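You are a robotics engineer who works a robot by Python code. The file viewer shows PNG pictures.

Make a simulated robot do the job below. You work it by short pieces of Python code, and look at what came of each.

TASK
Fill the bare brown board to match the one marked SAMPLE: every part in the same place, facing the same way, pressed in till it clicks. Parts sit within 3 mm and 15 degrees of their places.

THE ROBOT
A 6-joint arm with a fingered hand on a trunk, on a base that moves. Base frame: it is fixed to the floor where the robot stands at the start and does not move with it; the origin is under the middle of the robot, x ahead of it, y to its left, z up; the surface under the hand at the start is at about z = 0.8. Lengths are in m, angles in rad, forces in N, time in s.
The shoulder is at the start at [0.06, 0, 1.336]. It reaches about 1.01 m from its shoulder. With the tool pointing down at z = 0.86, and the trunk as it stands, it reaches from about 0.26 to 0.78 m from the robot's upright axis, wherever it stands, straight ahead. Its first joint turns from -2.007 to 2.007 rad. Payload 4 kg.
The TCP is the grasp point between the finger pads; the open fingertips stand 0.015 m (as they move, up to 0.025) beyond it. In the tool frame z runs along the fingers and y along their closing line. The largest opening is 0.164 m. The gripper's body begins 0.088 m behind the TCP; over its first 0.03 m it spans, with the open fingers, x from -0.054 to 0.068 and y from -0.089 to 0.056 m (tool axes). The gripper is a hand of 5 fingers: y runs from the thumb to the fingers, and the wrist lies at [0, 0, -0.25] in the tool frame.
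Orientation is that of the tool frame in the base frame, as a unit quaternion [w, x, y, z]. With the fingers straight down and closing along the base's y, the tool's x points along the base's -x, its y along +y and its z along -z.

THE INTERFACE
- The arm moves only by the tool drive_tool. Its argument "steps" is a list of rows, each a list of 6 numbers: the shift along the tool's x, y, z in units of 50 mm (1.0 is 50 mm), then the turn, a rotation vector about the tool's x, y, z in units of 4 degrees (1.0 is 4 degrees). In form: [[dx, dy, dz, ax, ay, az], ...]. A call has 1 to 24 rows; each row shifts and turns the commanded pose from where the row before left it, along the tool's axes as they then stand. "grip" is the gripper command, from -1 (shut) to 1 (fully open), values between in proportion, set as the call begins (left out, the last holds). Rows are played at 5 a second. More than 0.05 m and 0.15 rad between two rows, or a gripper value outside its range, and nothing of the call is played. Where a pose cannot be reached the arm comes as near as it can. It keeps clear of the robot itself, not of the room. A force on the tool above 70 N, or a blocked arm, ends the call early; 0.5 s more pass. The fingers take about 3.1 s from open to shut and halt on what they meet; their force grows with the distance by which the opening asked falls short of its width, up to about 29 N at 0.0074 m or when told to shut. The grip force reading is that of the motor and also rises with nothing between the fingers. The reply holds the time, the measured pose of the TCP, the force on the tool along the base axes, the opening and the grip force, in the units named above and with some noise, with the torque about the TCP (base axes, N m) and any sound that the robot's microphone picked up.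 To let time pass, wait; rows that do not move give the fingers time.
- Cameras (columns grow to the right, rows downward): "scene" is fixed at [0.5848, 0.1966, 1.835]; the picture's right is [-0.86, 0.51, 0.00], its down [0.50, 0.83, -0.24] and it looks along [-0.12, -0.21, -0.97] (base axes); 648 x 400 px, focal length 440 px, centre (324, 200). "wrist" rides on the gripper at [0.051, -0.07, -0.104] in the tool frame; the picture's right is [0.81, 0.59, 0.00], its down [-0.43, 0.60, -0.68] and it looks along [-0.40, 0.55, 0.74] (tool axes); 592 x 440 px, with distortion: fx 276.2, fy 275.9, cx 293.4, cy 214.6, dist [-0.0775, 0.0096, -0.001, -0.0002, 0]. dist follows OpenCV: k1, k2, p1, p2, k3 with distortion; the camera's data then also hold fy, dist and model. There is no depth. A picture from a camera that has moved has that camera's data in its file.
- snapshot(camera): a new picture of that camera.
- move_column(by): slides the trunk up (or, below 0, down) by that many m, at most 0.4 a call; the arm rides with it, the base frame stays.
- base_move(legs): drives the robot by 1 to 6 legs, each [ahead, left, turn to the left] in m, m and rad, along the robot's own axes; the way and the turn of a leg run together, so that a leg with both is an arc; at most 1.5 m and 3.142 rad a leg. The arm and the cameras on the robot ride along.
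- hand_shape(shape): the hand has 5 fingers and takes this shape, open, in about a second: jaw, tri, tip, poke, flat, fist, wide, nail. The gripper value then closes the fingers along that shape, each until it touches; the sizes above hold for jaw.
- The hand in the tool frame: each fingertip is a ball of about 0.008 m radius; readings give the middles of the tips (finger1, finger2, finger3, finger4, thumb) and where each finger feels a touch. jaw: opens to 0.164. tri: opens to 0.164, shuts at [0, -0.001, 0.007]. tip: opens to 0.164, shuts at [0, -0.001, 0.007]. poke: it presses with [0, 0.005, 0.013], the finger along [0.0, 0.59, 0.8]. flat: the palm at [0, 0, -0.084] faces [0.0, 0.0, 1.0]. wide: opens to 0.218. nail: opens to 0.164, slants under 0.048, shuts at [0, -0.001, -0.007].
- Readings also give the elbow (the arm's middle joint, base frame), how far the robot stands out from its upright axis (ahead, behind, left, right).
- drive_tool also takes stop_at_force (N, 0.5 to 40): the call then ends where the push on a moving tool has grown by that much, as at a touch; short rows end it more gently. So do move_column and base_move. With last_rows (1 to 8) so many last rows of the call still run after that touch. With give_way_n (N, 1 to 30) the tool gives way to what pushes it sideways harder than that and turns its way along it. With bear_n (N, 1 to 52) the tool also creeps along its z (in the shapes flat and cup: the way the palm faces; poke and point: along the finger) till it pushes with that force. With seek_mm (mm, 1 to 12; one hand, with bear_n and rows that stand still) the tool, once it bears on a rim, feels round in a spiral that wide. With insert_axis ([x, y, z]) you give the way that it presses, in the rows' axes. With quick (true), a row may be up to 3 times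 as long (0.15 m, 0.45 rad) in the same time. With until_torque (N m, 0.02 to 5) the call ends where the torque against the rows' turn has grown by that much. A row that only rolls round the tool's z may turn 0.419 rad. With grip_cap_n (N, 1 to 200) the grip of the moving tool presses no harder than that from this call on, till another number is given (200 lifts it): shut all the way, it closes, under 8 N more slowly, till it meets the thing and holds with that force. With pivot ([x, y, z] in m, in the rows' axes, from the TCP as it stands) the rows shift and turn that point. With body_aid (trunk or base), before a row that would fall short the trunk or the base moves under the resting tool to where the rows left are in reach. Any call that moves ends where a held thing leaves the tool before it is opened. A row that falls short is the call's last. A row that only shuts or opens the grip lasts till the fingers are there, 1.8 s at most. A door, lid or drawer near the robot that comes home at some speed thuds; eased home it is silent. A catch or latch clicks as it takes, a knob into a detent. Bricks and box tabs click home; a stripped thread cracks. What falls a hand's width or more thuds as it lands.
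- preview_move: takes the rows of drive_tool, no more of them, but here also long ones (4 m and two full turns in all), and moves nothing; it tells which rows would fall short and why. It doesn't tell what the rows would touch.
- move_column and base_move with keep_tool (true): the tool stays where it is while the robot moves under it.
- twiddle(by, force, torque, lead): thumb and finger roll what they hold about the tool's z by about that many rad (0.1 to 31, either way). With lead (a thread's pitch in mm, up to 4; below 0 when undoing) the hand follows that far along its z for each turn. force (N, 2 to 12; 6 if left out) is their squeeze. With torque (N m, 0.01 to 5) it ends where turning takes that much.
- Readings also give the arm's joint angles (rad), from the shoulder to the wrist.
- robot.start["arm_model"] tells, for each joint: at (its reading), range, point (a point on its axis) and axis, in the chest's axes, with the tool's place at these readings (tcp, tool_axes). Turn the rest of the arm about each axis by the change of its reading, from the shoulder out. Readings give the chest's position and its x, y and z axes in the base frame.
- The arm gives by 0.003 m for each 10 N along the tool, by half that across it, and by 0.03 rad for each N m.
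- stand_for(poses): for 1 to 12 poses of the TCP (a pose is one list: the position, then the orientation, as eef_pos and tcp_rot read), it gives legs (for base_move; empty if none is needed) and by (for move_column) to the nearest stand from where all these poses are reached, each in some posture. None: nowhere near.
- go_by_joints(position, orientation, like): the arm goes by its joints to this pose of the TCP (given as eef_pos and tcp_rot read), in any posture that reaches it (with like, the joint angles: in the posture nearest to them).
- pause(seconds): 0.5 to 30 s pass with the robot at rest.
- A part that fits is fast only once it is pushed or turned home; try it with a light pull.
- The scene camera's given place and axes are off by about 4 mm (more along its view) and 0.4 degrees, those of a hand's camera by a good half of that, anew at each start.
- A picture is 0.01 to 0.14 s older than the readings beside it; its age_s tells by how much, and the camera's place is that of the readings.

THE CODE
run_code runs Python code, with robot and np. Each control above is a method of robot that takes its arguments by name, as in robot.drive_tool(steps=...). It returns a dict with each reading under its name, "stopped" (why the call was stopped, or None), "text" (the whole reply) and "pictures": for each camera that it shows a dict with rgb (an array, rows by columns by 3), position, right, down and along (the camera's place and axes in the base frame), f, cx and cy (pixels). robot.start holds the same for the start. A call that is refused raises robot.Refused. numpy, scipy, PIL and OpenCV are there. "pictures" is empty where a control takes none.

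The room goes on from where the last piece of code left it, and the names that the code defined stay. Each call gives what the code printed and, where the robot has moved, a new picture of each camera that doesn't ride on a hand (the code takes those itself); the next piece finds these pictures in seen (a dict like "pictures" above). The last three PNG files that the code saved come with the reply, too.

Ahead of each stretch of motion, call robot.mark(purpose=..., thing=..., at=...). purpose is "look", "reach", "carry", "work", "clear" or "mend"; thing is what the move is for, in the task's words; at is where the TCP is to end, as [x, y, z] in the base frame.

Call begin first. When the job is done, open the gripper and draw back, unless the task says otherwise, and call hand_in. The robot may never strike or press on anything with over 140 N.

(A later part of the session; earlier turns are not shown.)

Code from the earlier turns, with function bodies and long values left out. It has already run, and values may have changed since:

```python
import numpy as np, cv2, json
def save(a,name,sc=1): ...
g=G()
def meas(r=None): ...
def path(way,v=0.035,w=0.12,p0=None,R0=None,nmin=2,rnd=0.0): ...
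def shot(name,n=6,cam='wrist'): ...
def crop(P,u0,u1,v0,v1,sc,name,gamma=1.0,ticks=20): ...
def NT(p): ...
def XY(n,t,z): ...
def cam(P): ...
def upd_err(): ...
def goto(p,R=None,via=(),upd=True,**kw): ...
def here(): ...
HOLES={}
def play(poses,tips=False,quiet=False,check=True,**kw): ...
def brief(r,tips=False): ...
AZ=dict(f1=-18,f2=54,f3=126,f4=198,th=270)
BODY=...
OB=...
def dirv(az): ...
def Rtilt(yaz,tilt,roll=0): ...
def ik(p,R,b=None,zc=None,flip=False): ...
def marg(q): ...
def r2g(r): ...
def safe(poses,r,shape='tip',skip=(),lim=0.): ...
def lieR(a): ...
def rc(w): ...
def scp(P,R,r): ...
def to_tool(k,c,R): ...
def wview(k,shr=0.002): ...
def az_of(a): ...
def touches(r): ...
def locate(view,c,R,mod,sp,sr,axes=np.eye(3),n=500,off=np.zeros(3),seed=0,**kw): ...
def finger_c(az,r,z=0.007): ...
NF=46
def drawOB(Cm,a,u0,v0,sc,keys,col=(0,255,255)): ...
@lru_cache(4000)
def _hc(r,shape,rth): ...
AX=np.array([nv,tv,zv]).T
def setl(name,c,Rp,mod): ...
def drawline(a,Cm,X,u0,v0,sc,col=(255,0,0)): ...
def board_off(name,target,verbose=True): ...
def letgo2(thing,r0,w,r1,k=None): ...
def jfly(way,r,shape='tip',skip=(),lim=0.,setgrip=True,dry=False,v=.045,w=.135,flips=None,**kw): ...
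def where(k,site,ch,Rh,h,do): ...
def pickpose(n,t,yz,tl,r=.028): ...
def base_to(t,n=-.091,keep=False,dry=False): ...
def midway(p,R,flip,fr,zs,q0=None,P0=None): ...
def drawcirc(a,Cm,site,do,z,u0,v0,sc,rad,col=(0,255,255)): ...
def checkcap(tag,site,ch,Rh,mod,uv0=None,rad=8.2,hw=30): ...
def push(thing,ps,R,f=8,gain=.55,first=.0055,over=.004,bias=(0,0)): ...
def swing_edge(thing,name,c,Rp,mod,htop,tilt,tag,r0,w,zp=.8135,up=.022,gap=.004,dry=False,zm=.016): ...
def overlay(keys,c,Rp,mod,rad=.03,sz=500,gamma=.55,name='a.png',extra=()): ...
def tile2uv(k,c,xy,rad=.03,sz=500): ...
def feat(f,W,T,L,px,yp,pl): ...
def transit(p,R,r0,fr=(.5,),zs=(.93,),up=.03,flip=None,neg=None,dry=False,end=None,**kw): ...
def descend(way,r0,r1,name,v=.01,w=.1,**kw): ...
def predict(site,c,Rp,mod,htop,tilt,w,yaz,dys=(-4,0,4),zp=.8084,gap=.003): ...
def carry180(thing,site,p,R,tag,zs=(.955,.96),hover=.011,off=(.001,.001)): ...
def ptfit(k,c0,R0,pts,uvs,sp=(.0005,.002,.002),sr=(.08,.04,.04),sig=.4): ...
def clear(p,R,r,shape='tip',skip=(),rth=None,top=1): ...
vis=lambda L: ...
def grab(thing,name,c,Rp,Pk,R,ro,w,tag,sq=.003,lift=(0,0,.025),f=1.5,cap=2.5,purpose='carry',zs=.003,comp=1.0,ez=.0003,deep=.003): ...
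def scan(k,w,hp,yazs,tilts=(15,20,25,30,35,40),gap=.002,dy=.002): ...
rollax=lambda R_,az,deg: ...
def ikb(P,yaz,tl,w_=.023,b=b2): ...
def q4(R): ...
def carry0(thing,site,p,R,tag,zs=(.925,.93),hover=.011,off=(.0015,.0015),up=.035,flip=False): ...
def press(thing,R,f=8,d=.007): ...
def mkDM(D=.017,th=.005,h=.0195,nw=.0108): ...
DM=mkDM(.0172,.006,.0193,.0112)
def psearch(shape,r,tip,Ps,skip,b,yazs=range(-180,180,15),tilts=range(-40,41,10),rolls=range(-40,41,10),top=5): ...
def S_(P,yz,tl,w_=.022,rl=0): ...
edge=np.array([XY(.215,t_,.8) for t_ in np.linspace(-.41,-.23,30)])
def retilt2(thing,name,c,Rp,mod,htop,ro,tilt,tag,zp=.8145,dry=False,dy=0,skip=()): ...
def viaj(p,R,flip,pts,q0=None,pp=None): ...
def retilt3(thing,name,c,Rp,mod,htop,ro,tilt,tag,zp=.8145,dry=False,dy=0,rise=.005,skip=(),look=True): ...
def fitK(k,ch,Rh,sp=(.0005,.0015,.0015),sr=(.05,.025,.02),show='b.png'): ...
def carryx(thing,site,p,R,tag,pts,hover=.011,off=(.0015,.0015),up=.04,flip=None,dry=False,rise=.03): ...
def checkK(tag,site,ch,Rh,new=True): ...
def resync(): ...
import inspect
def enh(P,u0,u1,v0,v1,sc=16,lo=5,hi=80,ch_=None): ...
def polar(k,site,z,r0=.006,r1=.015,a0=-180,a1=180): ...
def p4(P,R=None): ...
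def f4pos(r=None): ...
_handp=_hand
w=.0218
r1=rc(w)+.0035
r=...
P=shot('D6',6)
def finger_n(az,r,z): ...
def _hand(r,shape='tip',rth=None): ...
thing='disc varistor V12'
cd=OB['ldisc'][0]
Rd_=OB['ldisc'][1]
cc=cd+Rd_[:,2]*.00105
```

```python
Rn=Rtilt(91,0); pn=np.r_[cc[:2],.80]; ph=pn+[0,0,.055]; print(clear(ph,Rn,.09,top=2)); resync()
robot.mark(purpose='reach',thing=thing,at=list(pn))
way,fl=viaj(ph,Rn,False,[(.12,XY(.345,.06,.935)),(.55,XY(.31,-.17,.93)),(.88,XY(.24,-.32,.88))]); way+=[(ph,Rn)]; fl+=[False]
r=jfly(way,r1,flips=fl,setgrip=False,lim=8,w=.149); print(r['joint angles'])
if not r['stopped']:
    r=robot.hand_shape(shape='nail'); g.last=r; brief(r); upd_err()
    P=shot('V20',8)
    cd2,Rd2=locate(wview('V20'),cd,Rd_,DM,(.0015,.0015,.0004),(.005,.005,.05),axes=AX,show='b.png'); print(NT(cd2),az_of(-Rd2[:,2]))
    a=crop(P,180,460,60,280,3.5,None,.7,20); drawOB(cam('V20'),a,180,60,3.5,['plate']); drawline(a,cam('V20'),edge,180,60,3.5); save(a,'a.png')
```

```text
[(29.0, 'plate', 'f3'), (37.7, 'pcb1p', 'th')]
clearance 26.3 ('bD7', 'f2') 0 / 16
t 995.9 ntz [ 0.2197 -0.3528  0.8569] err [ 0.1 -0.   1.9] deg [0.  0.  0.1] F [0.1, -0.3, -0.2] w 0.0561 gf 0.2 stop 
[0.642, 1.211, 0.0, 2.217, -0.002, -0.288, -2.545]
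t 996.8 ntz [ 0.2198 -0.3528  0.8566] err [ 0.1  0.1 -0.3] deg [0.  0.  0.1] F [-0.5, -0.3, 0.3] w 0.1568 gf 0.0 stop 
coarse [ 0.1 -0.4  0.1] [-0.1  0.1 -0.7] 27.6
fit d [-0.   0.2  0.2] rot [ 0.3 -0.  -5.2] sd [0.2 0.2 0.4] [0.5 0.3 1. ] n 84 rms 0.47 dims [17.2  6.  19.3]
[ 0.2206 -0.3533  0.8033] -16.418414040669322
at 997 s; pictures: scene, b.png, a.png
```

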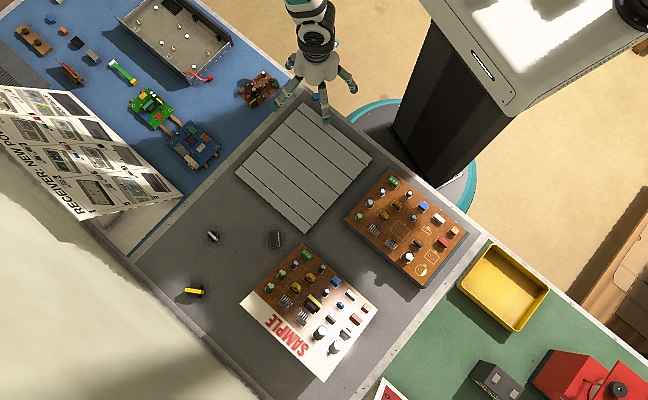

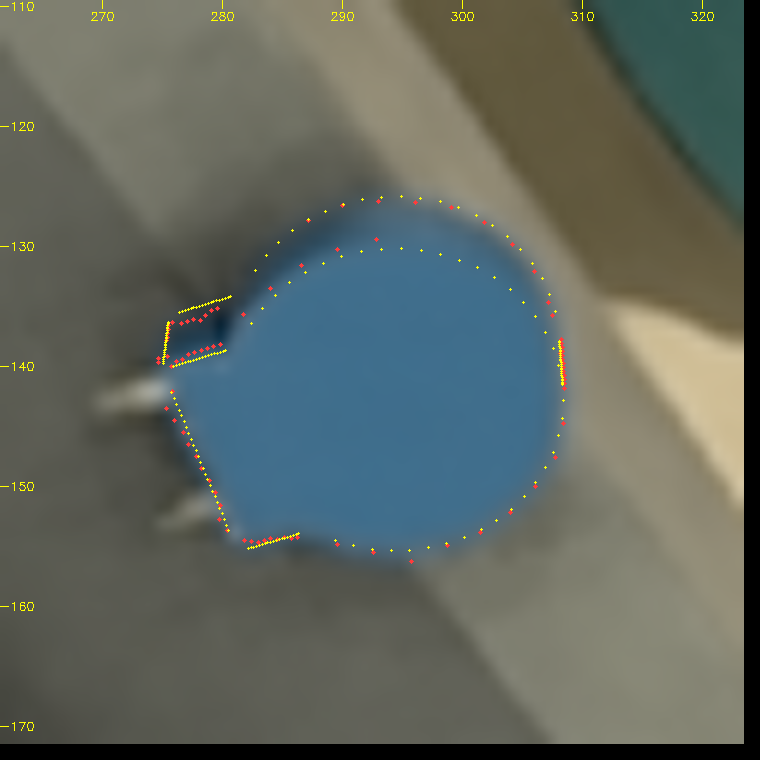

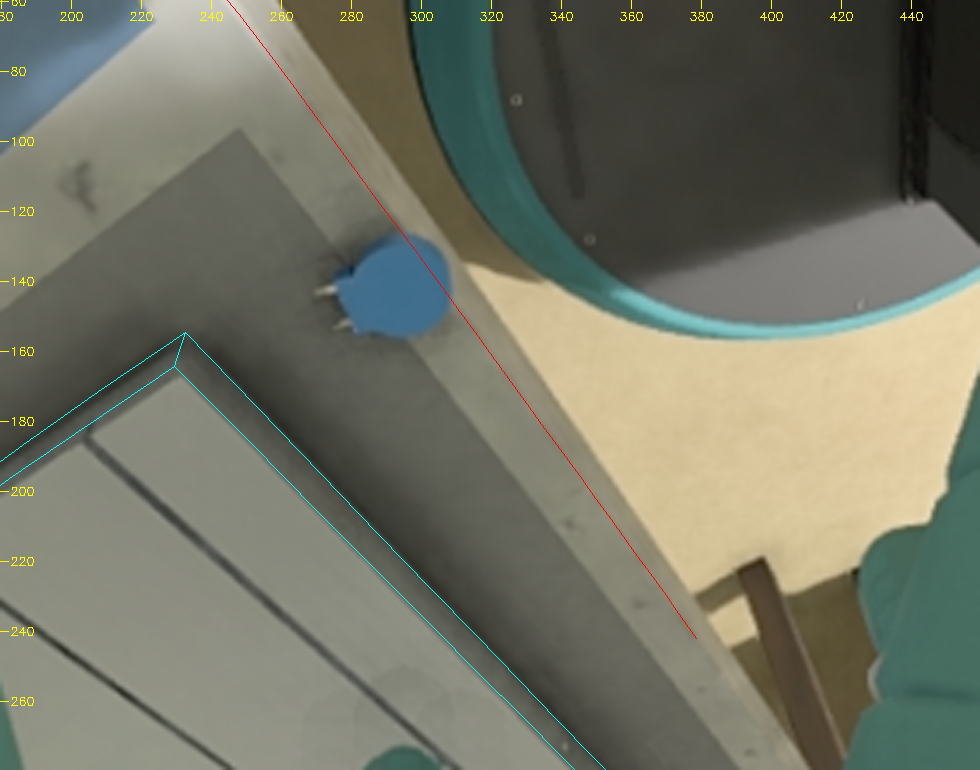

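```python
cd,Rd_=cd2,Rd2; cd[2]=.803; setl('disc',cd,Rd_,DM); cc=cd+Rd_[:,2]*.00105; pn=np.r_[cc[:2],.80]+XY(.0005,0,0)
z0=here()[2]; zs=np.r_[np.linspace(z0,.832,12)[1:],.827,.822,.817,.812,.809]
ps_=[(np.r_[(here()+(pn-here())*min(1,(i+1)/6))[:2],z]-g.e,Rn) for i,z in enumerate(zs)]
g.r0=.089
try: safe(ps_,.023,'nail',('ldisc',),2)
finally: g.r0=None
r=play(ps_,grip=r2g(.023)); upd_err(); print(r['fingertips'])
P=shot('V21',6); cd3,Rd3=locate(wview('V21'),cd,Rd_,DM,(.0012,.0012,.0004),(.005,.005,.03),axes=AX,show=None); print(NT(cd3),az_of(-Rd3[:,2]), to_tool('V21',cd3+Rd3[:,2]*.00105,Rd3)[0]*1e3)
a=crop(P,220,420,110,290,5,None,.7,20); drawOB(cam('V21'),a,220,110,5,['ldisc','plate']); save(a,'a.png')
```

```text
clearance 8.3 ('plate', 'f3') 15 / 16
t 1000.6 ntz [ 0.2209 -0.352   0.809 ] err [0.4 1.2 0. ] deg [0.  0.  0.1] F [0.0, -0.8, -0.2] w 0.03 gf 0.0 stop 
[[0.1136, -0.0361, -0.0103], [0.0133, 0.0181, -0.0071], [-0.0124, 0.0194, -0.008], [-0.1119, -0.0366, -0.0095], [0.0, -0.0229, -0.0068]]
coarse [0.2 0.5 0. ] [-0.  -0.   0.1] 26.7
fit d [ 0.3  0.2 -0.2] rot [ 0.1 -0.1 -1.4] sd [0.2 0.3 0.4] [0.3 0.3 1. ] n 54 rms 0.35 dims [17.2  6.  19.3]
[ 0.2211 -0.3525  0.8028] -17.76094356097106 [ 0.8159 -0.221   6.1491]
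at 1001 s; pictures: scene, a.png
```

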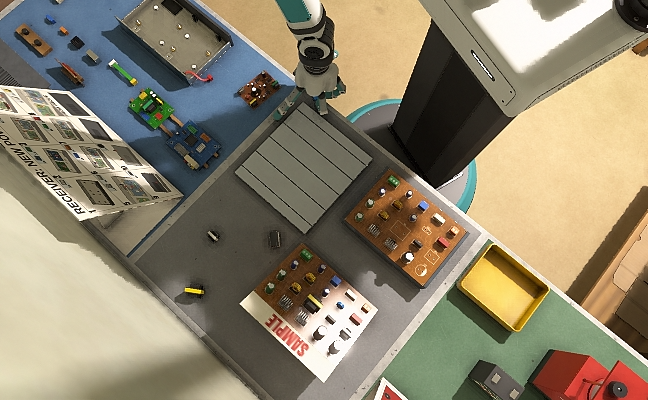

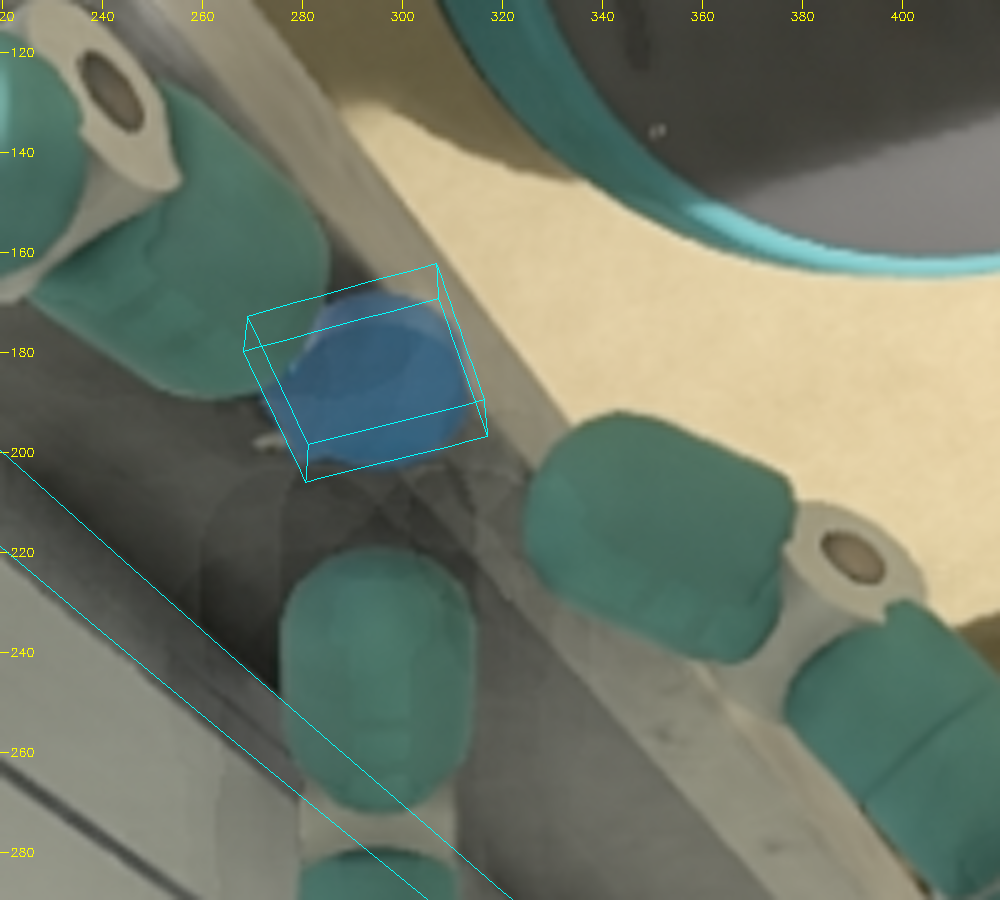

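```python
r=goto(here()+XY(-.0003,-.0003,-.012),Rn,v=.002,stop_at_force=3,upd=False); g.R=Rn; print(r['fingertips'])
if meas()[0][2]<.8025:
    r=robot.drive_tool(steps=[[0]*6]*3,grip=-1,grip_cap_n=5,bear_n=3); g.last=r; resync(); g.R=Rn; brief(r,True)
    P=shot('V22',4); a=crop(P,240,380,130,260,5,None,.7,20); save(a,'a.png')
```

```text
t 1002.6 ntz [ 0.2201 -0.352   0.8006] err [-0.7 -0.3 -8.4] deg [-0.1 -0.   0.1] F [0.8, 0.3, -0.1] w 0.0302 gf 0.1 stop stopped in row 7: the force on the tool changed by as much a
    touch: [-, -, -, -, [-0.0001, -0.0231, -0.0004]]
[[0.1136, -0.0361, -0.0103], [0.0133, 0.0181, -0.0071], [-0.0124, 0.0194, -0.008], [-0.1134, -0.0373, -0.0109], [-0.0003, -0.0229, -0.0076]]
t 1004.5 ntz [ 0.2195 -0.3523  0.8001] err [0. 0. 0.] deg [-0.2 -0.5  0.3] F [-1.3, 0.2, 3.8] w 0.0168 gf 4.8 stop 
    mean force: [-1.13, 0.57, 2.56]
    touch: [-, [0.0053, 0.0136, 0.0002], [-0.0038, 0.0089, -0.0061], [-0.1065, -0.0344, 0.0011], [0.0002, -0.0068, -0.0062]]
    tips [[0.1004, -0.0317, -0.0003], [0.0121, 0.0159, -0.0081], [-0.0082, 0.0113, -0.0084], [-0.1066, -0.0352, -0.006], [0.0, -0.0143, -0.0085]] q [0.646, 1.381, 0.0, 2.075, -0.016, -0.323, -2.534]
at 1004 s; pictures: scene, a.png
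```

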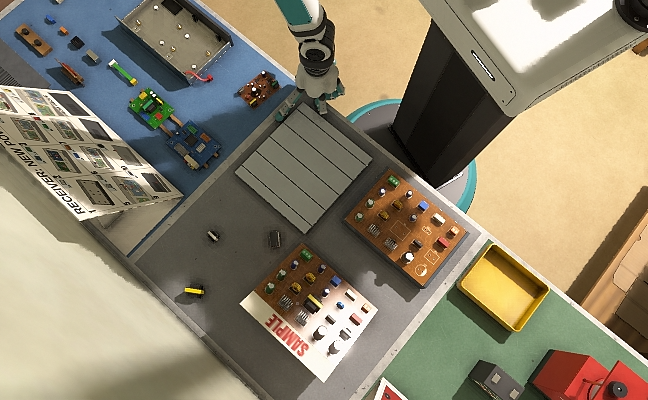

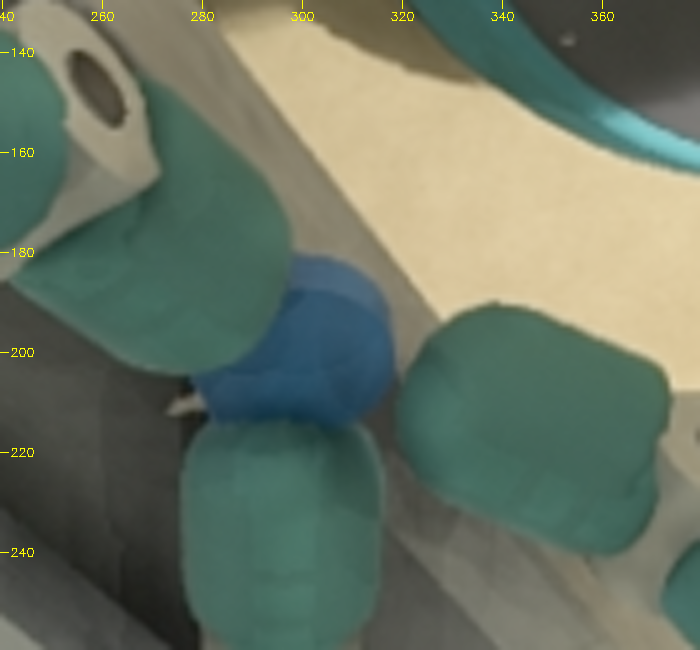

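```python
robot.mark(purpose='carry',thing=thing,at=list(XY(.282,-.012,.868)))
p0=here(); r=play([(p0+[0,0,.001],Rn),(p0+[0,0,.002],Rn),(p0+[0,0,.002],Rn),(p0+[0,0,.002],Rn)]); print(r['fingertips'])
P=shot('V23',4); a=crop(P,240,380,130,260,5,None,.7,20); save(a,'a.png')
```

```text
t 1005.8 ntz [ 0.2203 -0.3521  0.8025] err [0.7 0.4 0.4] deg [-0.3 -0.5  0.3] F [0.9, 0.4, 1.7] w 0.0152 gf 4.3 stop 
    mean force: [0.81, -0.03, 2.28]
    touch: [-, [0.0062, 0.0098, -0.0062], [-0.0045, 0.0066, -0.0061], [-0.1053, -0.034, 0.0022], [-0.0003, -0.0065, -0.0062]]
[[0.0941, -0.0316, 0.0028], [0.0102, 0.0141, -0.0085], [-0.0082, 0.0113, -0.0084], [-0.1055, -0.0338, -0.0048], [0.0, -0.0128, -0.0087]]
at 1006 s; pictures: scene, a.png
```

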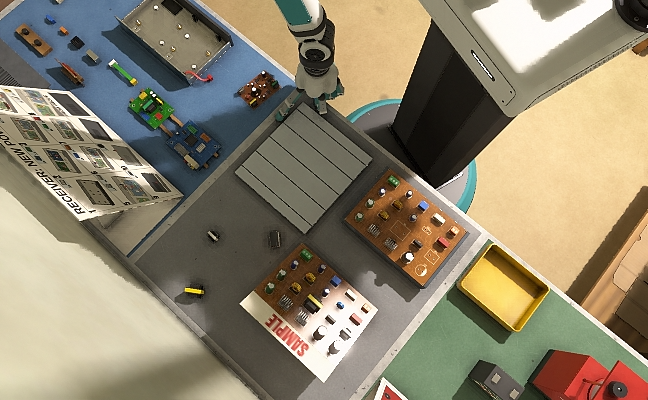

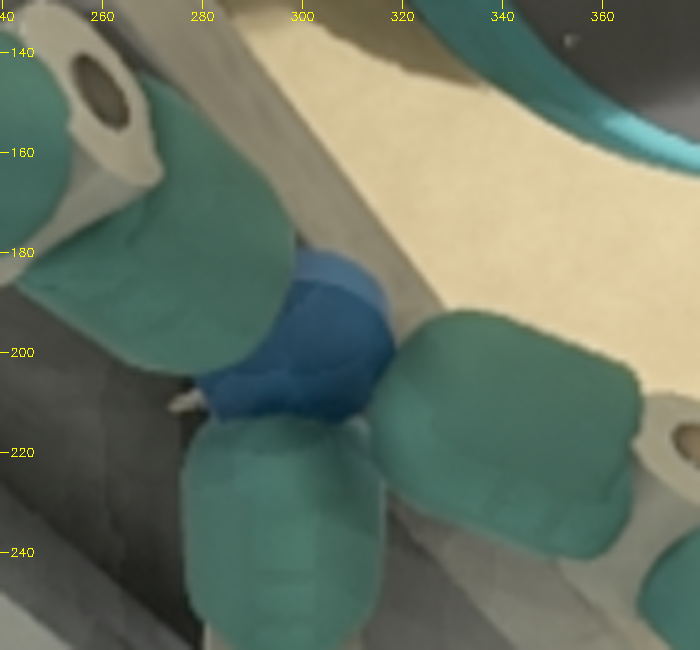

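```python
OB.pop('ldisc',None); upd_err(); p0=here(); Rq=Rtilt(91,0)
ps_=[(p0+XY(dn,dt,dz)-g.e,Rq) for dn,dt,dz in((.001,0,.007),(.004,0,.015),(.015,0,.023),(.035,.003,.027),(.06,.012,.028),(.08,.02,.028),(.09,.024,.027))]
r=play(ps_); print(r['fingertips']); upd_err()
P=shot('V24',4); a=crop(P,240,380,130,260,5,None,.7,20); b=crop(g.pics['V23'],240,380,130,260,5,None,.7,20); save(np.hstack([b,a]),'a.png')
```

```text
t 1007.7 ntz [ 0.3088 -0.3279  0.8276] err [-1.5 -0.3 -1.9] deg [-0.2 -0.2  0.4] F [-0.3, -0.2, 0.2] w 0.0136 gf 3.2 stop 
    touch: [-, -, [-0.0044, 0.0063, -0.0044], -, [-0.0006, -0.0069, -0.0055]]
[[0.1012, -0.033, -0.0011], [0.0098, 0.0146, -0.008], [-0.0085, 0.012, -0.0066], [-0.1, -0.0325, -0.0012], [0.0, -0.0128, -0.0087]]
at 1008 s; pictures: scene, a.png
```

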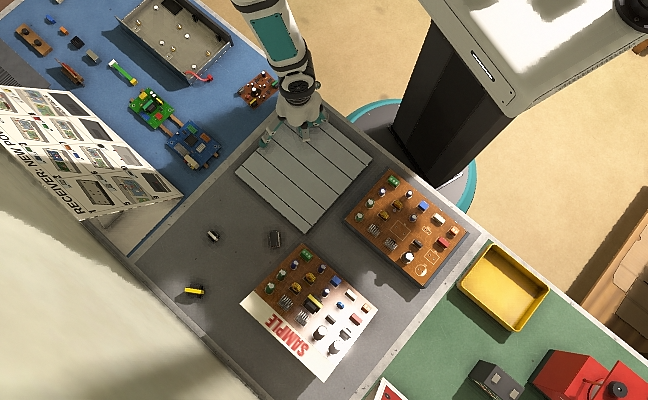

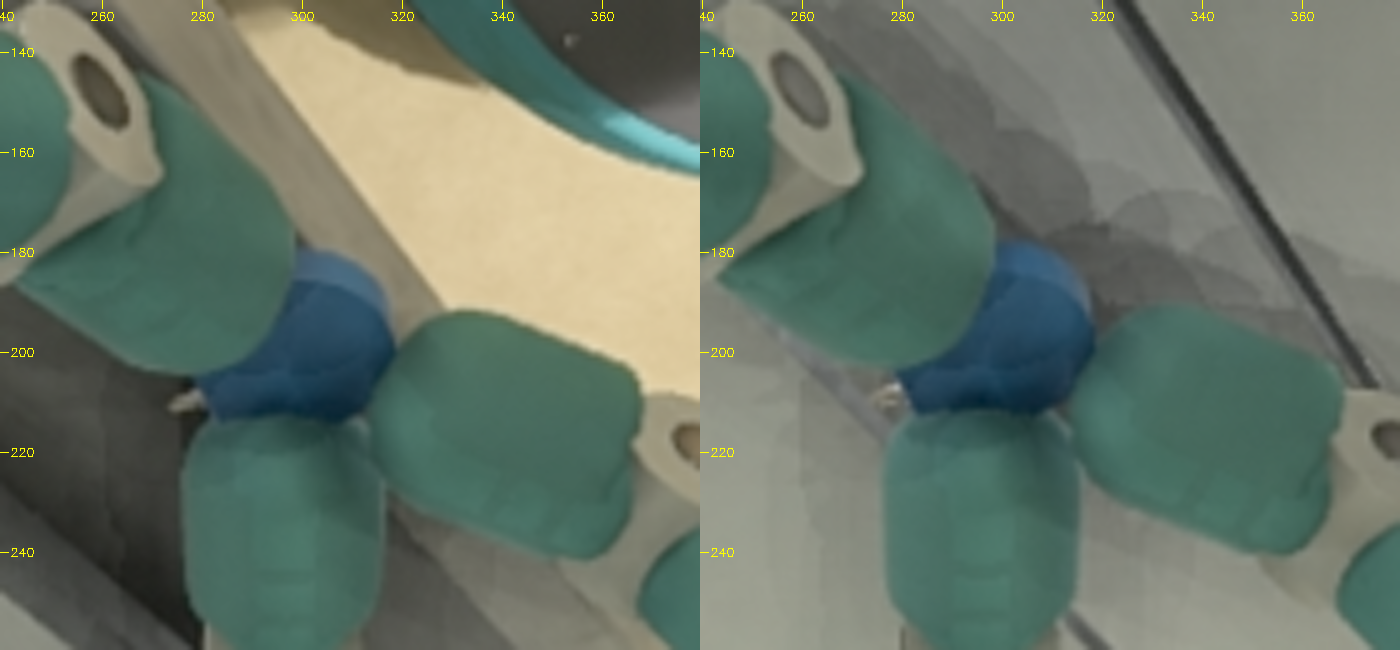

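```python
Rq=Rtilt(77,0); p0=here(); robot.mark(purpose='mend',thing=thing,at=list(np.r_[p0[:2],.812]))
r=play([(p0+[0,0,-.004]-g.e,Rtilt(84,0)),(p0+[0,0,-.009]-g.e,Rq)])
r=goto(np.r_[p0[:2],.808],Rq,v=.003,stop_at_force=2,upd=False); g.R=Rq; print(r['fingertips'])
P=shot('V25',4); a=crop(P,240,380,130,260,5,None,.7,20); save(a,'a.png')
```

```text
t 1008.9 ntz [ 0.3089 -0.3279  0.8183] err [ 0.1  0.  -0.3] deg [-0.   0.1  0. ] F [-0.4, -0.1, 0.0] w 0.0139 gf 3.7 stop 
    touch: [-, [0.0066, 0.0087, -0.0047], [-0.0049, 0.0073, -0.0055], -, [0.0, -0.0085, -0.0039]]
t 1010.2 ntz [ 0.3106 -0.3276  0.8142] err [ 1.6  0.8 -4.4] deg [-0.   0.1  0. ] F [-0.8, -0.5, 1.1] w 0.014 gf 3.7 stop stopped in row 4: the force on the tool changed by as much a
    touch: [-, [0.0062, 0.0085, -0.0048], [-0.005, 0.0073, -0.0047], -, [-0.0001, -0.0073, -0.0047]]
[[0.0979, -0.0323, 0.0005], [0.0098, 0.0146, -0.008], [-0.0077, 0.0126, -0.0079], [-0.0975, -0.0318, 0.0004], [0.0, -0.0128, -0.0087]]
at 1010 s; pictures: scene, a.png
```

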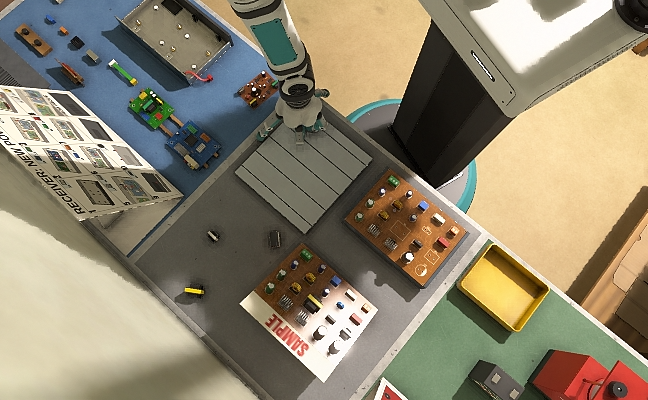

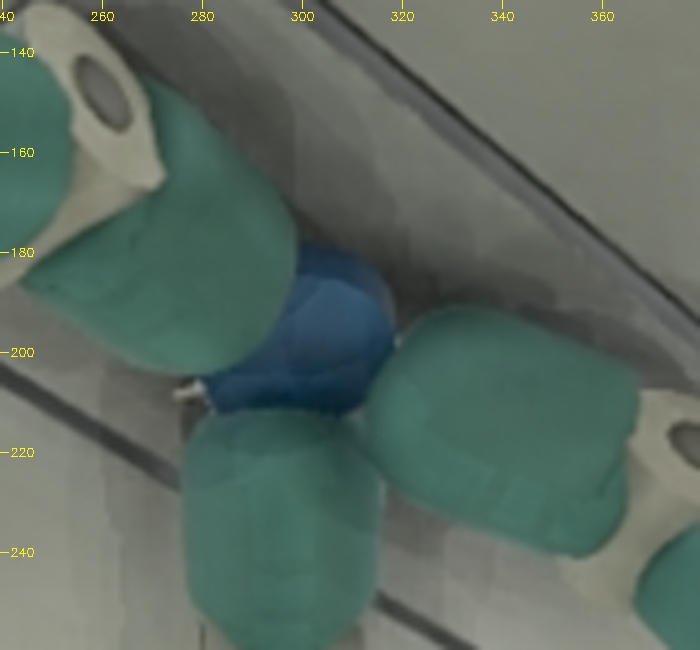

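```python
r=play([(g.p,g.R)]*3,grip=r2g(.0225)); print(r['fingertips']); 
P=shot('V26',6); g0=meas()[0]+Rq@np.array([.0024,.0012,0]); g0[2]=.815; Rg_=lieR(dirv(-33))
cd,Rd_=locate(wview('V26'),g0-Rg_[:,2]*.00105,Rg_,DM,(.0012,.0012,.0004),(.005,.005,.08),axes=AX,show='b.png'); cc=cd+Rd_[:,2]*.00105; print(NT(cd),az_of(-Rd_[:,2]), to_tool('V26',cc,Rd_)[0]*1e3)
a=crop(P,240,380,130,260,5,None,.7,20); save(a,'a.png')
```

```text
t 1011.8 ntz [ 0.3105 -0.3275  0.8139] err [-0.1  0.1 -0.3] deg [-0.   0.1  0. ] F [-0.2, -0.5, -0.3] w 0.0297 gf 0.0 stop 
    mean force: [0.11, -0.26, 0.66]
[[0.1122, -0.0374, -0.0103], [0.013, 0.0185, -0.0078], [-0.0122, 0.0174, -0.0073], [-0.1121, -0.0355, -0.0109], [-0.0004, -0.0224, -0.0079]]
coarse [ 0.5  0.8 -0.1] [ 0.1 -0.   1.3] 26.9
fit d [-0.7 -0.6  1.3] rot [ 0.3 -0.1 -1.8] sd [0.3 0.3 0.5] [0.4 0.3 0.9] n 73 rms 0.39 dims [17.2  6.  19.3]
[ 0.3092 -0.3262  0.8161] -33.451190841713746 [ 2.5871  1.3667 -2.2425]
at 1012 s; pictures: scene, b.png, a.png
```

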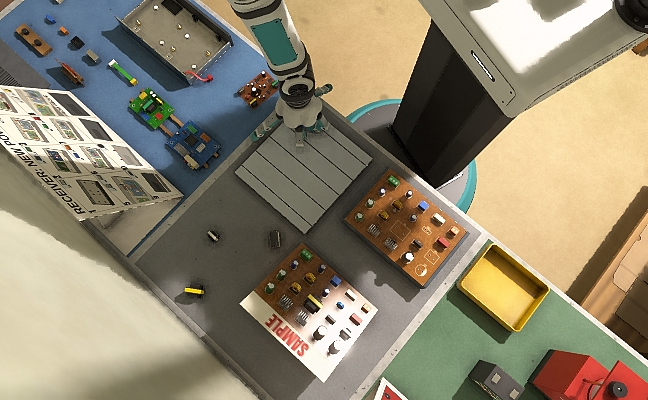

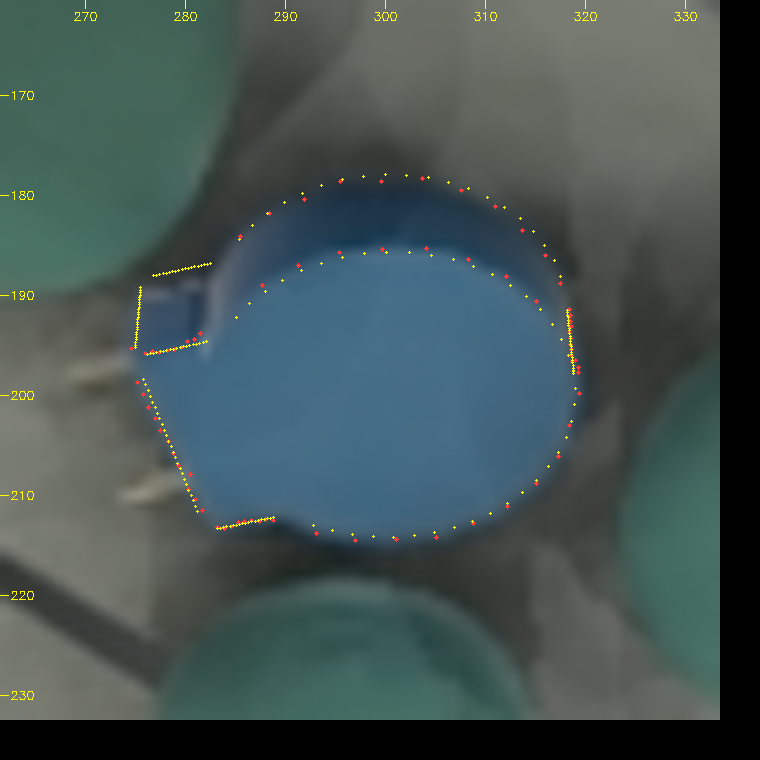

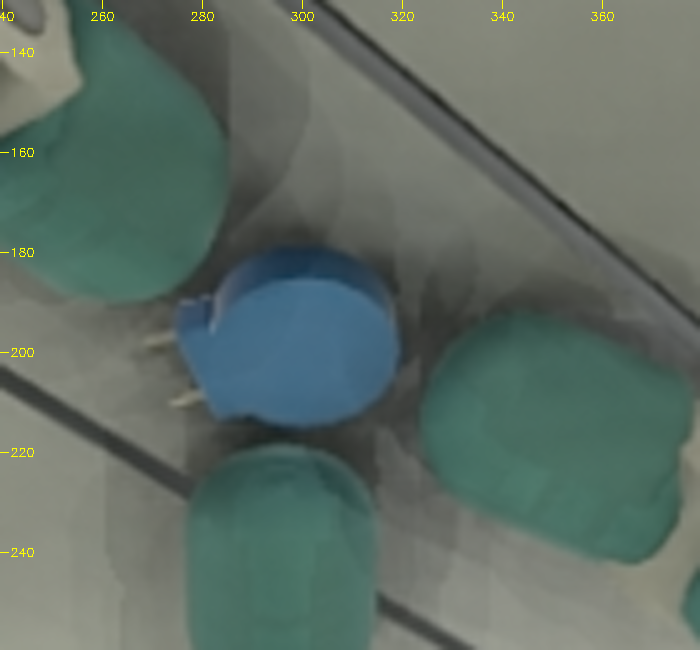

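```python
upd_err(); robot.mark(purpose='reach',thing=thing,at=list(np.r_[cc[:2],.812]))
tg=here()+Rq@np.array([.0024,.0012,0])
r=goto(tg,Rq,v=.002,hold=1)
r=goto(np.r_[tg[:2],.808],Rq,v=.0015,stop_at_force=3,upd=False); g.R=Rq
P=shot('V27',4); c_,R_=locate(wview('V27'),cd,Rd_,DM,(.0012,.0012,.0004),(.005,.005,.03),axes=AX,show=None); off_=to_tool('V27',c_+R_[:,2]*.00105,R_)[0]*1e3; print(off_)
if np.hypot(*off_[:2])<1.6:
    r=robot.drive_tool(steps=[[0]*6]*3,grip=-1,grip_cap_n=5,bear_n=3); g.last=r; resync(); g.R=Rq; brief(r,True)
P=shot('V28',4); a=crop(P,240,380,130,260,5,None,.7,20); save(a,'a.png')
```

```text
t 1012.7 ntz [ 0.3074 -0.3264  0.8149] err [-0.8 -0.9  1. ] deg [-0.   0.1  0.1] F [0.8, -0.5, 0.6] w 0.0296 gf 0.1 stop 
    touch: [-, -, [-0.0133, 0.0183, 0.0001], -, -]
t 1014.0 ntz [ 0.3077 -0.3264  0.8151] err [0.2 0.1 0.2] deg [-0.   0.1  0.1] F [-0.8, -0.7, 1.3] w 0.0293 gf 0.1 stop stopped in row 4: the force on the tool changed by as much a
    touch: [-, -, [-0.0141, 0.0176, -0.0001], -, [0.0001, -0.022, -0.0002]]
coarse [ 0.3  0.7 -0.1] [-0.  0.  1.] 24.6
fit d [-1.  -0.8  1.4] rot [ 0.1 -0.1  0.3] sd [0.3 0.3 0.5] [0.3 0.3 0.8] n 69 rms 0.43 dims [17.2  6.  19.3]
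[ 0.1495  0.6016 -2.3746]
t 1015.9 ntz [ 0.3088 -0.326   0.8141] err [0. 0. 0.] deg [-0.   0.1  0.1] F [-0.5, -0.3, 1.7] w 0.0138 gf 4.4 stop 
    mean force: [0.31, 0.31, 1.58]
    touch: [-, [0.0053, 0.0085, -0.0063], [-0.0061, 0.0067, -0.0054], -, [-0.0002, -0.0082, -0.0056]]
    tips [[0.0993, -0.0319, 0.0002], [0.0085, 0.0115, -0.0078], [-0.0089, 0.0111, -0.0077], [-0.0967, -0.0308, 0.001], [-0.0005, -0.0144, -0.0075]] q [0.358, 1.318, 0.0, 2.021, 0.0, -0.197, -2.014]
at 1016 s; pictures: scene, a.png
```

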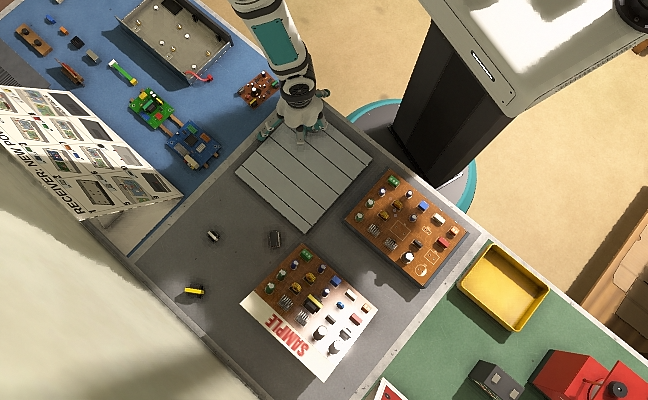

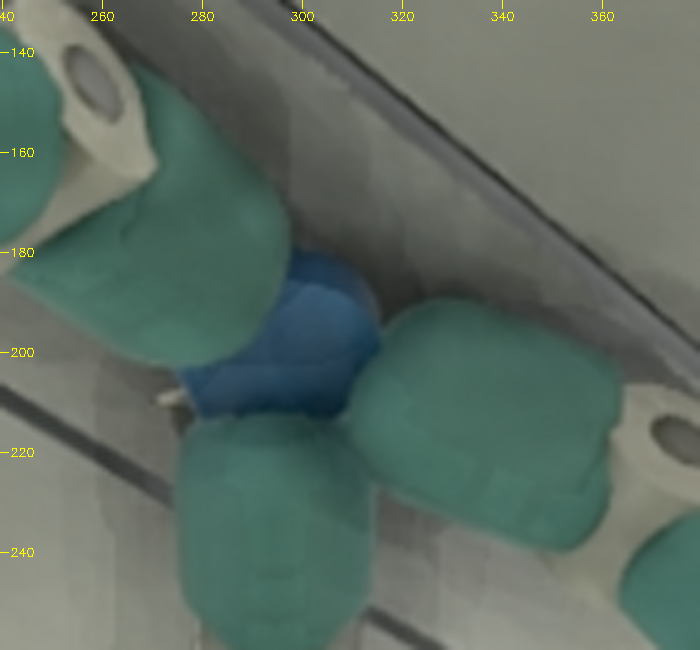

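```python
chd=np.array([0,0,-.003]); Rl=Rtilt(100,0,-7); C19=XY(HOLES['C19'][0],HOLES['C19'][1],.865); pl=C19+XY(-.0025,0,.003)-Rl@chd
robot.mark(purpose='carry',thing=thing,at=list(pl)); p0=here(); upd_err()
way=[(p0+[0,0,.008],Rq),(p0+[0,0,.017],Rq),(XY(.305,-.30,.86),Rtilt(80,0)),(XY(.292,-.16,.90),Rtilt(90,0,-4)),(pl+XY(.001,-.02,.035),Rl),(pl+XY(.0015,.002,.024),Rl)]
ps_=[(way[0][0]-g.e,Rq),(way[1][0]-g.e,Rq)]; sv=(g.p,g.R); g.p=ps_[-1][0]; ps_+=path([(a-g.e,b) for a,b in way[2:]],.042,.12); g.p=sv[0]
safe(ps_[2:],.008,'nail',(),4)
r=play(ps_); upd_err(); print(r['fingertips'])
P=shot('V29',4); a=crop(P,230,390,110,250,6,None,.7,20); Cm=cam('V29'); drawcirc(a,Cm,'C19',np.zeros(3),.02,230,110,6,.00625); save(a,'a.png')
try: print(NT(board_off('V29','C19'))*1e3)
except Exception as e: print(e)
```

```text
clearance 18.5 ('bQ4', 'f4') 9 / 10
t 1018.8 ntz [ 0.2825 -0.0098  0.8884] err [-1.3 -0.1 -0.6] deg [-0.1  0.1  0.1] F [0.6, -0.8, 0.6] w 0.0136 gf 4.9 stop 
    touch: [-, [0.0051, 0.0069, -0.005], [-0.0052, 0.0071, -0.0049], -, [0.0004, -0.008, -0.0053]]
[[0.0944, -0.0299, 0.0031], [0.0085, 0.0115, -0.0078], [-0.0089, 0.0111, -0.0077], [-0.0939, -0.0296, 0.0025], [-0.0005, -0.0144, -0.0075]]
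board offset mm [2.19 2.35] [('T8', -1, [2.0, 2.1]), ('T8', 1, [2.2, 2.4]), ('C1', -1, [2.8, 3.1])]
[2.1864 2.3525 0.    ]
at 1019 s; pictures: scene, a.png
```

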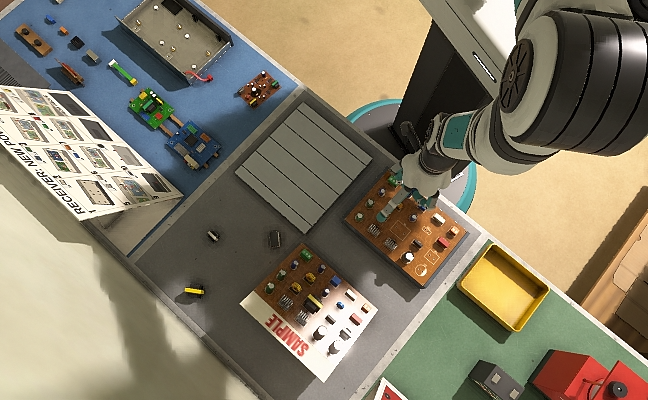

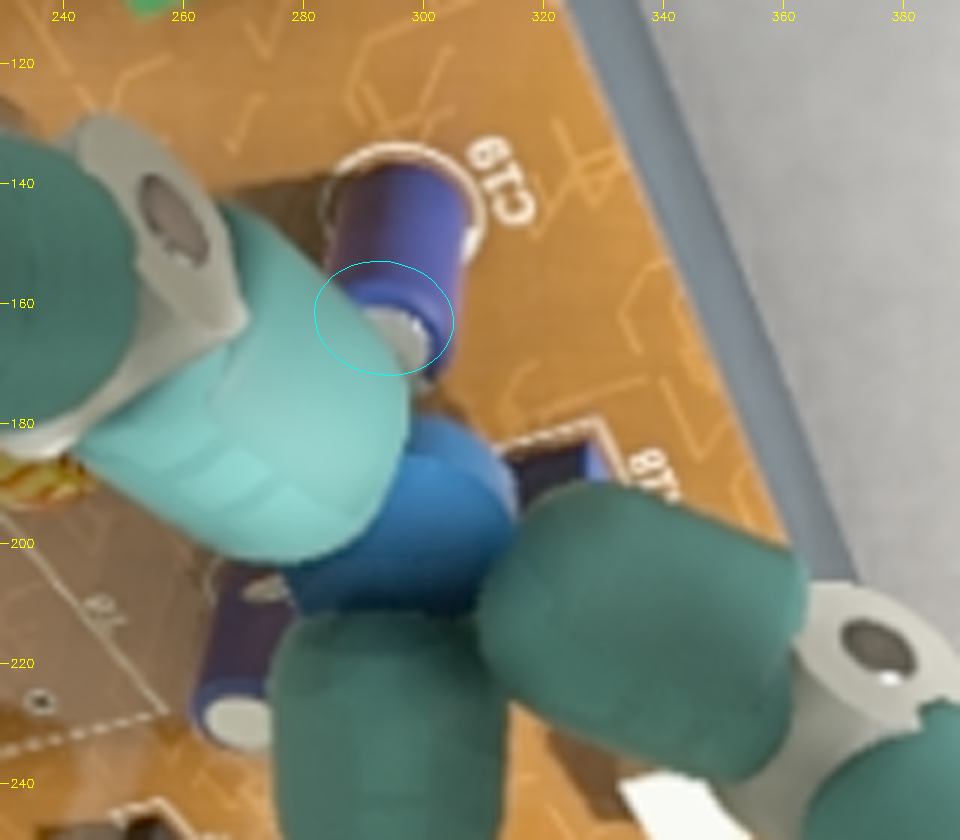

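```python
do=XY(.0021,.0023,0); tg=pl+do
r=goto(tg+[0,0,.006],Rl,v=.007)
r=goto(tg-[0,0,.003],Rl,v=.002,stop_at_force=2,upd=False); g.R=Rl; print('vs plan',(NT(meas()[0]-tg)*1e3).round(1),r['fingertips'])
P=shot('V30',4); d2=board_off('V30','C19'); a=crop(P,230,390,110,250,6,None,.7,20); Cm=cam('V30'); drawcirc(a,Cm,'C19',d2,.02,230,110,6,.00625); drawcirc(a,Cm,'C19',d2,0,230,110,6,.0078); save(a,'a.png')
print('disc centre vs C19',(NT(meas()[0]+meas()[1]@chd-C19-d2)*1e3).round(1))
```

```text
t 1020.7 ntz [ 0.2856 -0.0102  0.871 ] err [ 1.2 -0.  -0. ] deg [-0.   0.1  0.1] F [-0.5, 0.1, -0.8] w 0.0134 gf 4.8 stop 
    touch: [-, [0.0049, 0.0069, -0.0058], [-0.005, 0.0061, -0.0037], -, [0.0, -0.0091, -0.0048]]
t 1022.2 ntz [ 0.2839 -0.0103  0.8679] err [-1.6 -0.6 -3.1] deg [-0.   0.1  0.1] F [0.6, 0.7, -0.3] w 0.0134 gf 4.7 stop stopped in row 5: the force on the tool changed by as much a
    touch: [-, [0.0057, 0.0071, -0.0055], [-0.0052, 0.0071, -0.004], -, [0.0001, -0.0084, -0.0049]]
vs plan [-0.6 -0.5  2.9] [[0.0944, -0.0299, 0.0031], [0.0085, 0.0115, -0.0078], [-0.0074, 0.0115, -0.008], [-0.0939, -0.0296, 0.0025], [0.0002, -0.0138, -0.0077]]
board offset mm [1.9  2.45] [('T8', -1, [1.9, 2.5]), ('T8', 1, [1.9, 2.4])]
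disc centre vs C19 [-2.8 -0.6  5.9]
at 1022 s; pictures: scene, a.png
```

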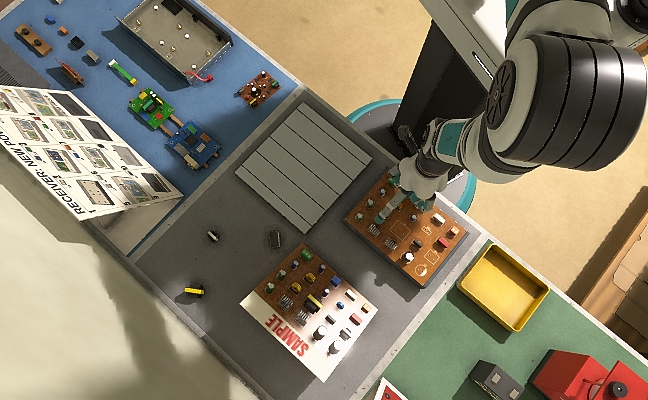

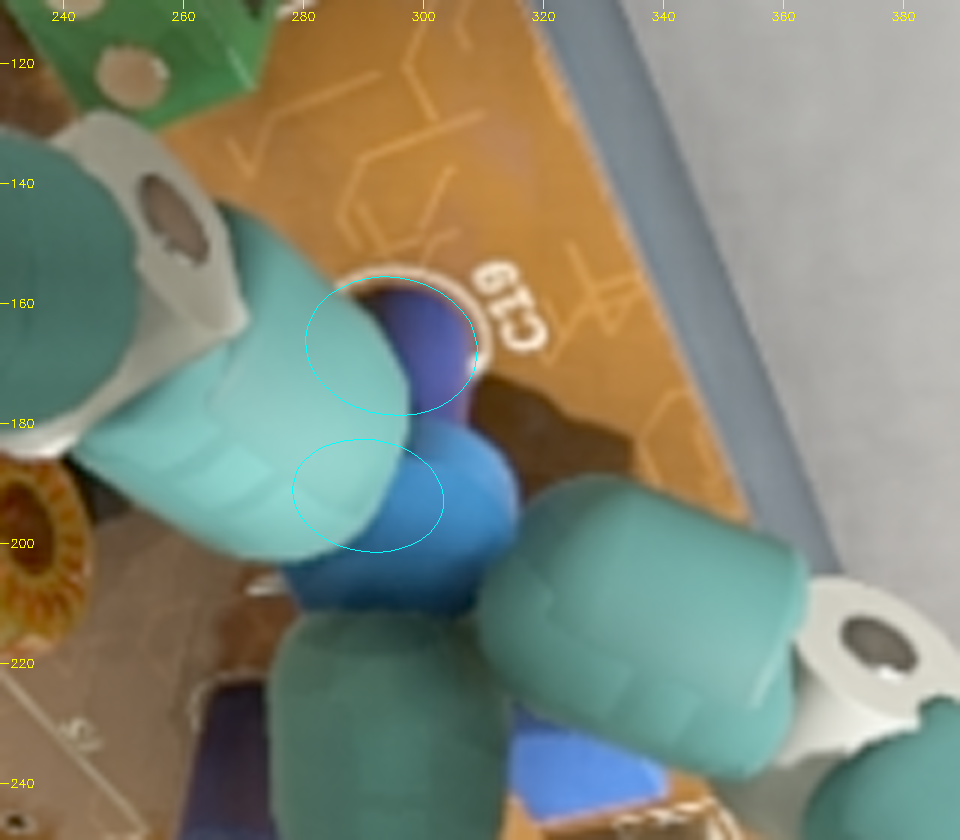

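```python
z0=meas()[0][2]
r=goto(here()-[0,0,.004],Rl,v=.0012,stop_at_force=2,upd=False); g.R=Rl; dz=(z0-meas()[0][2])*1e3; print('sank',round(dz,1))
if r['stopped']:
    robot.mark(purpose='clear',thing=thing,at=list(here()+[0,0,.03]))
    r=play([(g.p,g.R)]*3,grip=r2g(.022)); print(r['fingertips'])
P=shot('V31',6); d2=board_off('V31','C19'); a=crop(P,230,390,110,250,6,None,.7,20); Cm=cam('V31'); drawcirc(a,Cm,'C19',d2,.02,230,110,6,.00625); drawcirc(a,Cm,'C19',d2,0,230,110,6,.0078); save(a,'a.png')
```

```text
t 1023.4 ntz [ 0.284  -0.0102  0.8677] err [ 0.1  0.1 -0.2] deg [-0.   0.1  0.1] F [0.6, 0.0, 0.8] w 0.0135 gf 5.2 stop stopped in row 3: the force on the tool changed by as much a
    touch: [-, [0.0048, 0.0069, -0.0054], [-0.0045, 0.0075, -0.0054], -, [0.0, -0.0083, -0.0054]]
sank 0.2
t 1025.2 ntz [ 0.2841 -0.0102  0.8675] err [ 0.1  0.  -0.2] deg [-0.   0.1  0.1] F [-0.8, -0.2, 0.1] w 0.0281 gf 0.0 stop 
    mean force: [-0.03, -0.05, 0.42]
[[0.1108, -0.0364, -0.0093], [0.0126, 0.0182, -0.0086], [-0.0128, 0.018, -0.0075], [-0.1077, -0.0354, -0.0068], [-0.0007, -0.0222, -0.0082]]
board offset mm [1.78 2.53] [('T8', -1, [1.6, 2.3]), ('T8', 1, [2.0, 2.8])]
at 1025 s; pictures: scene, a.png
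```

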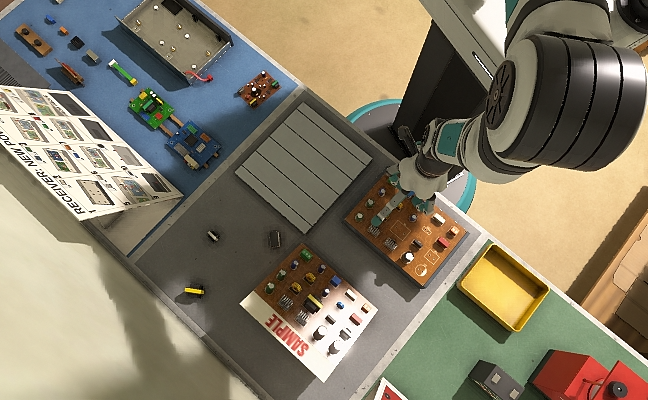

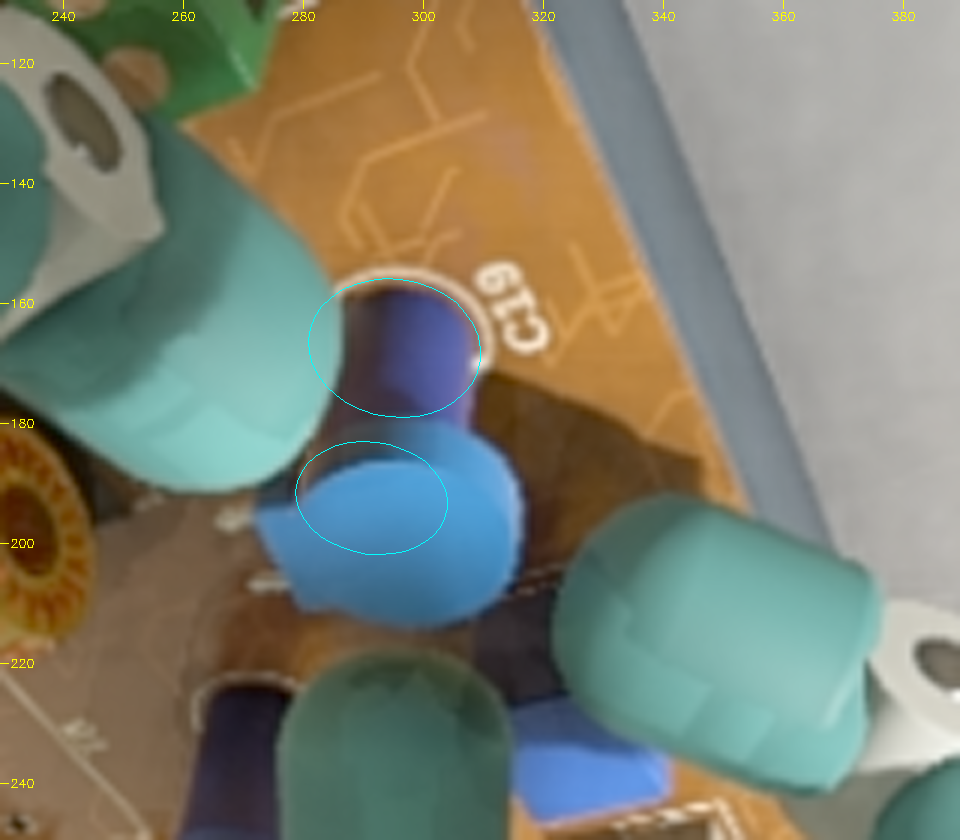

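```python
g0=meas()[0]+meas()[1]@np.array([.0005,0,-.002]); Rg_=lieR(dirv(-12))
cd,Rd_=locate(wview('V31'),g0-Rg_[:,2]*.00105,Rg_,DM,(.0012,.0012,.001),(.02,.02,.08),axes=AX,show='b.png'); cc=cd+Rd_[:,2]*.00105; print(NT(cd),az_of(-Rd_[:,2]),'circle',NT(cc),'vs C19',(NT(cc-C19-d2)*1e3).round(1),'normal',NT(Rd_[:,1]).round(3))
setl('disc',cd-XY(.001,.002,.0015),Rd_,DM)
upd_err(); p0=here(); pH=p0+XY(-.006,0,.045); RH=Rtilt(70,-5,0); print(clear(pH,RH,.09,top=3))
r=goto(pH,RH,via=[(p0+[0,0,.012],Rl)],v=.008,w=.12)
if clear(pH,RH,.09)[0]>5:
    r=robot.hand_shape(shape='tip'); g.last=r; brief(r); upd_err()
P=shot('V32',8); d2=board_off('V32','C19')
cd2,Rd2=locate(wview('V32'),cd,lieR(dirv(az_of(-Rd_[:,2]))),DM,(.0015,.0015,.001),(.005,.005,.05),axes=AX,show='a.png'); cc=cd2+Rd2[:,2]*.00105; print(NT(cd2),az_of(-Rd2[:,2]),'vs C19',(NT(cc-C19-d2)*1e3).round(1))
```

```text
coarse [-1.1  0.6  0.2] [-0.  -0.2 -1.1] 27.7
fit d [-0.1 -0.2  0.1] rot [2.  0.6 2.5] sd [0.2 0.4 0.5] [0.9 0.9 1.2] n 66 rms 0.4 dims [17.2  6.  19.3]
[ 0.2831 -0.0102  0.8697] -10.623102564330674 circle [ 0.2821 -0.01    0.8697] vs C19 [-4.2 -0.3  4.7] normal [ 0.008 -0.034  0.999]
[(42.4, 'bC10', 'f4'), (42.8, 'bJ20', 'th'), (43.7, 'bC13', 'f3')]
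t 1027.2 ntz [ 0.2776 -0.0102  0.9115] err [-0.5 -0.2 -1. ] deg [ 0.  -0.2  0. ] F [0.4, 0.2, -0.7] w 0.0282 gf 0.2 stop 
t 1028.1 ntz [ 0.2772 -0.0102  0.9116] err [-0.3 -0.1  0.1] deg [-0.1 -0.3  0.1] F [-0.2, 0.7, 0.5] w 0.154 gf 0.1 stop 
board offset mm [0.77 2.21] [('T8', -1, [0.7, 2.0]), ('V12', -1, [0.5, 2.2]), ('T8', 1, [1.0, 2.3]), ('L6', -1, [1.1, 2.6])]
coarse [-0.6  0.3  0.1] [0.  0.1 0.7] 30.6
fit d [-0.  -0.4  0.2] rot [0.2 0.  1.7] sd [0.3 0.2 0.6] [0.4 0.3 0.8] n 94 rms 0.39 dims [17.2  6.  19.3]
[ 0.2825 -0.0103  0.87  ] -8.290248176171632 vs C19 [-3.8 -0.2  5. ]
at 1028 s; pictures: scene, b.png, a.png
```

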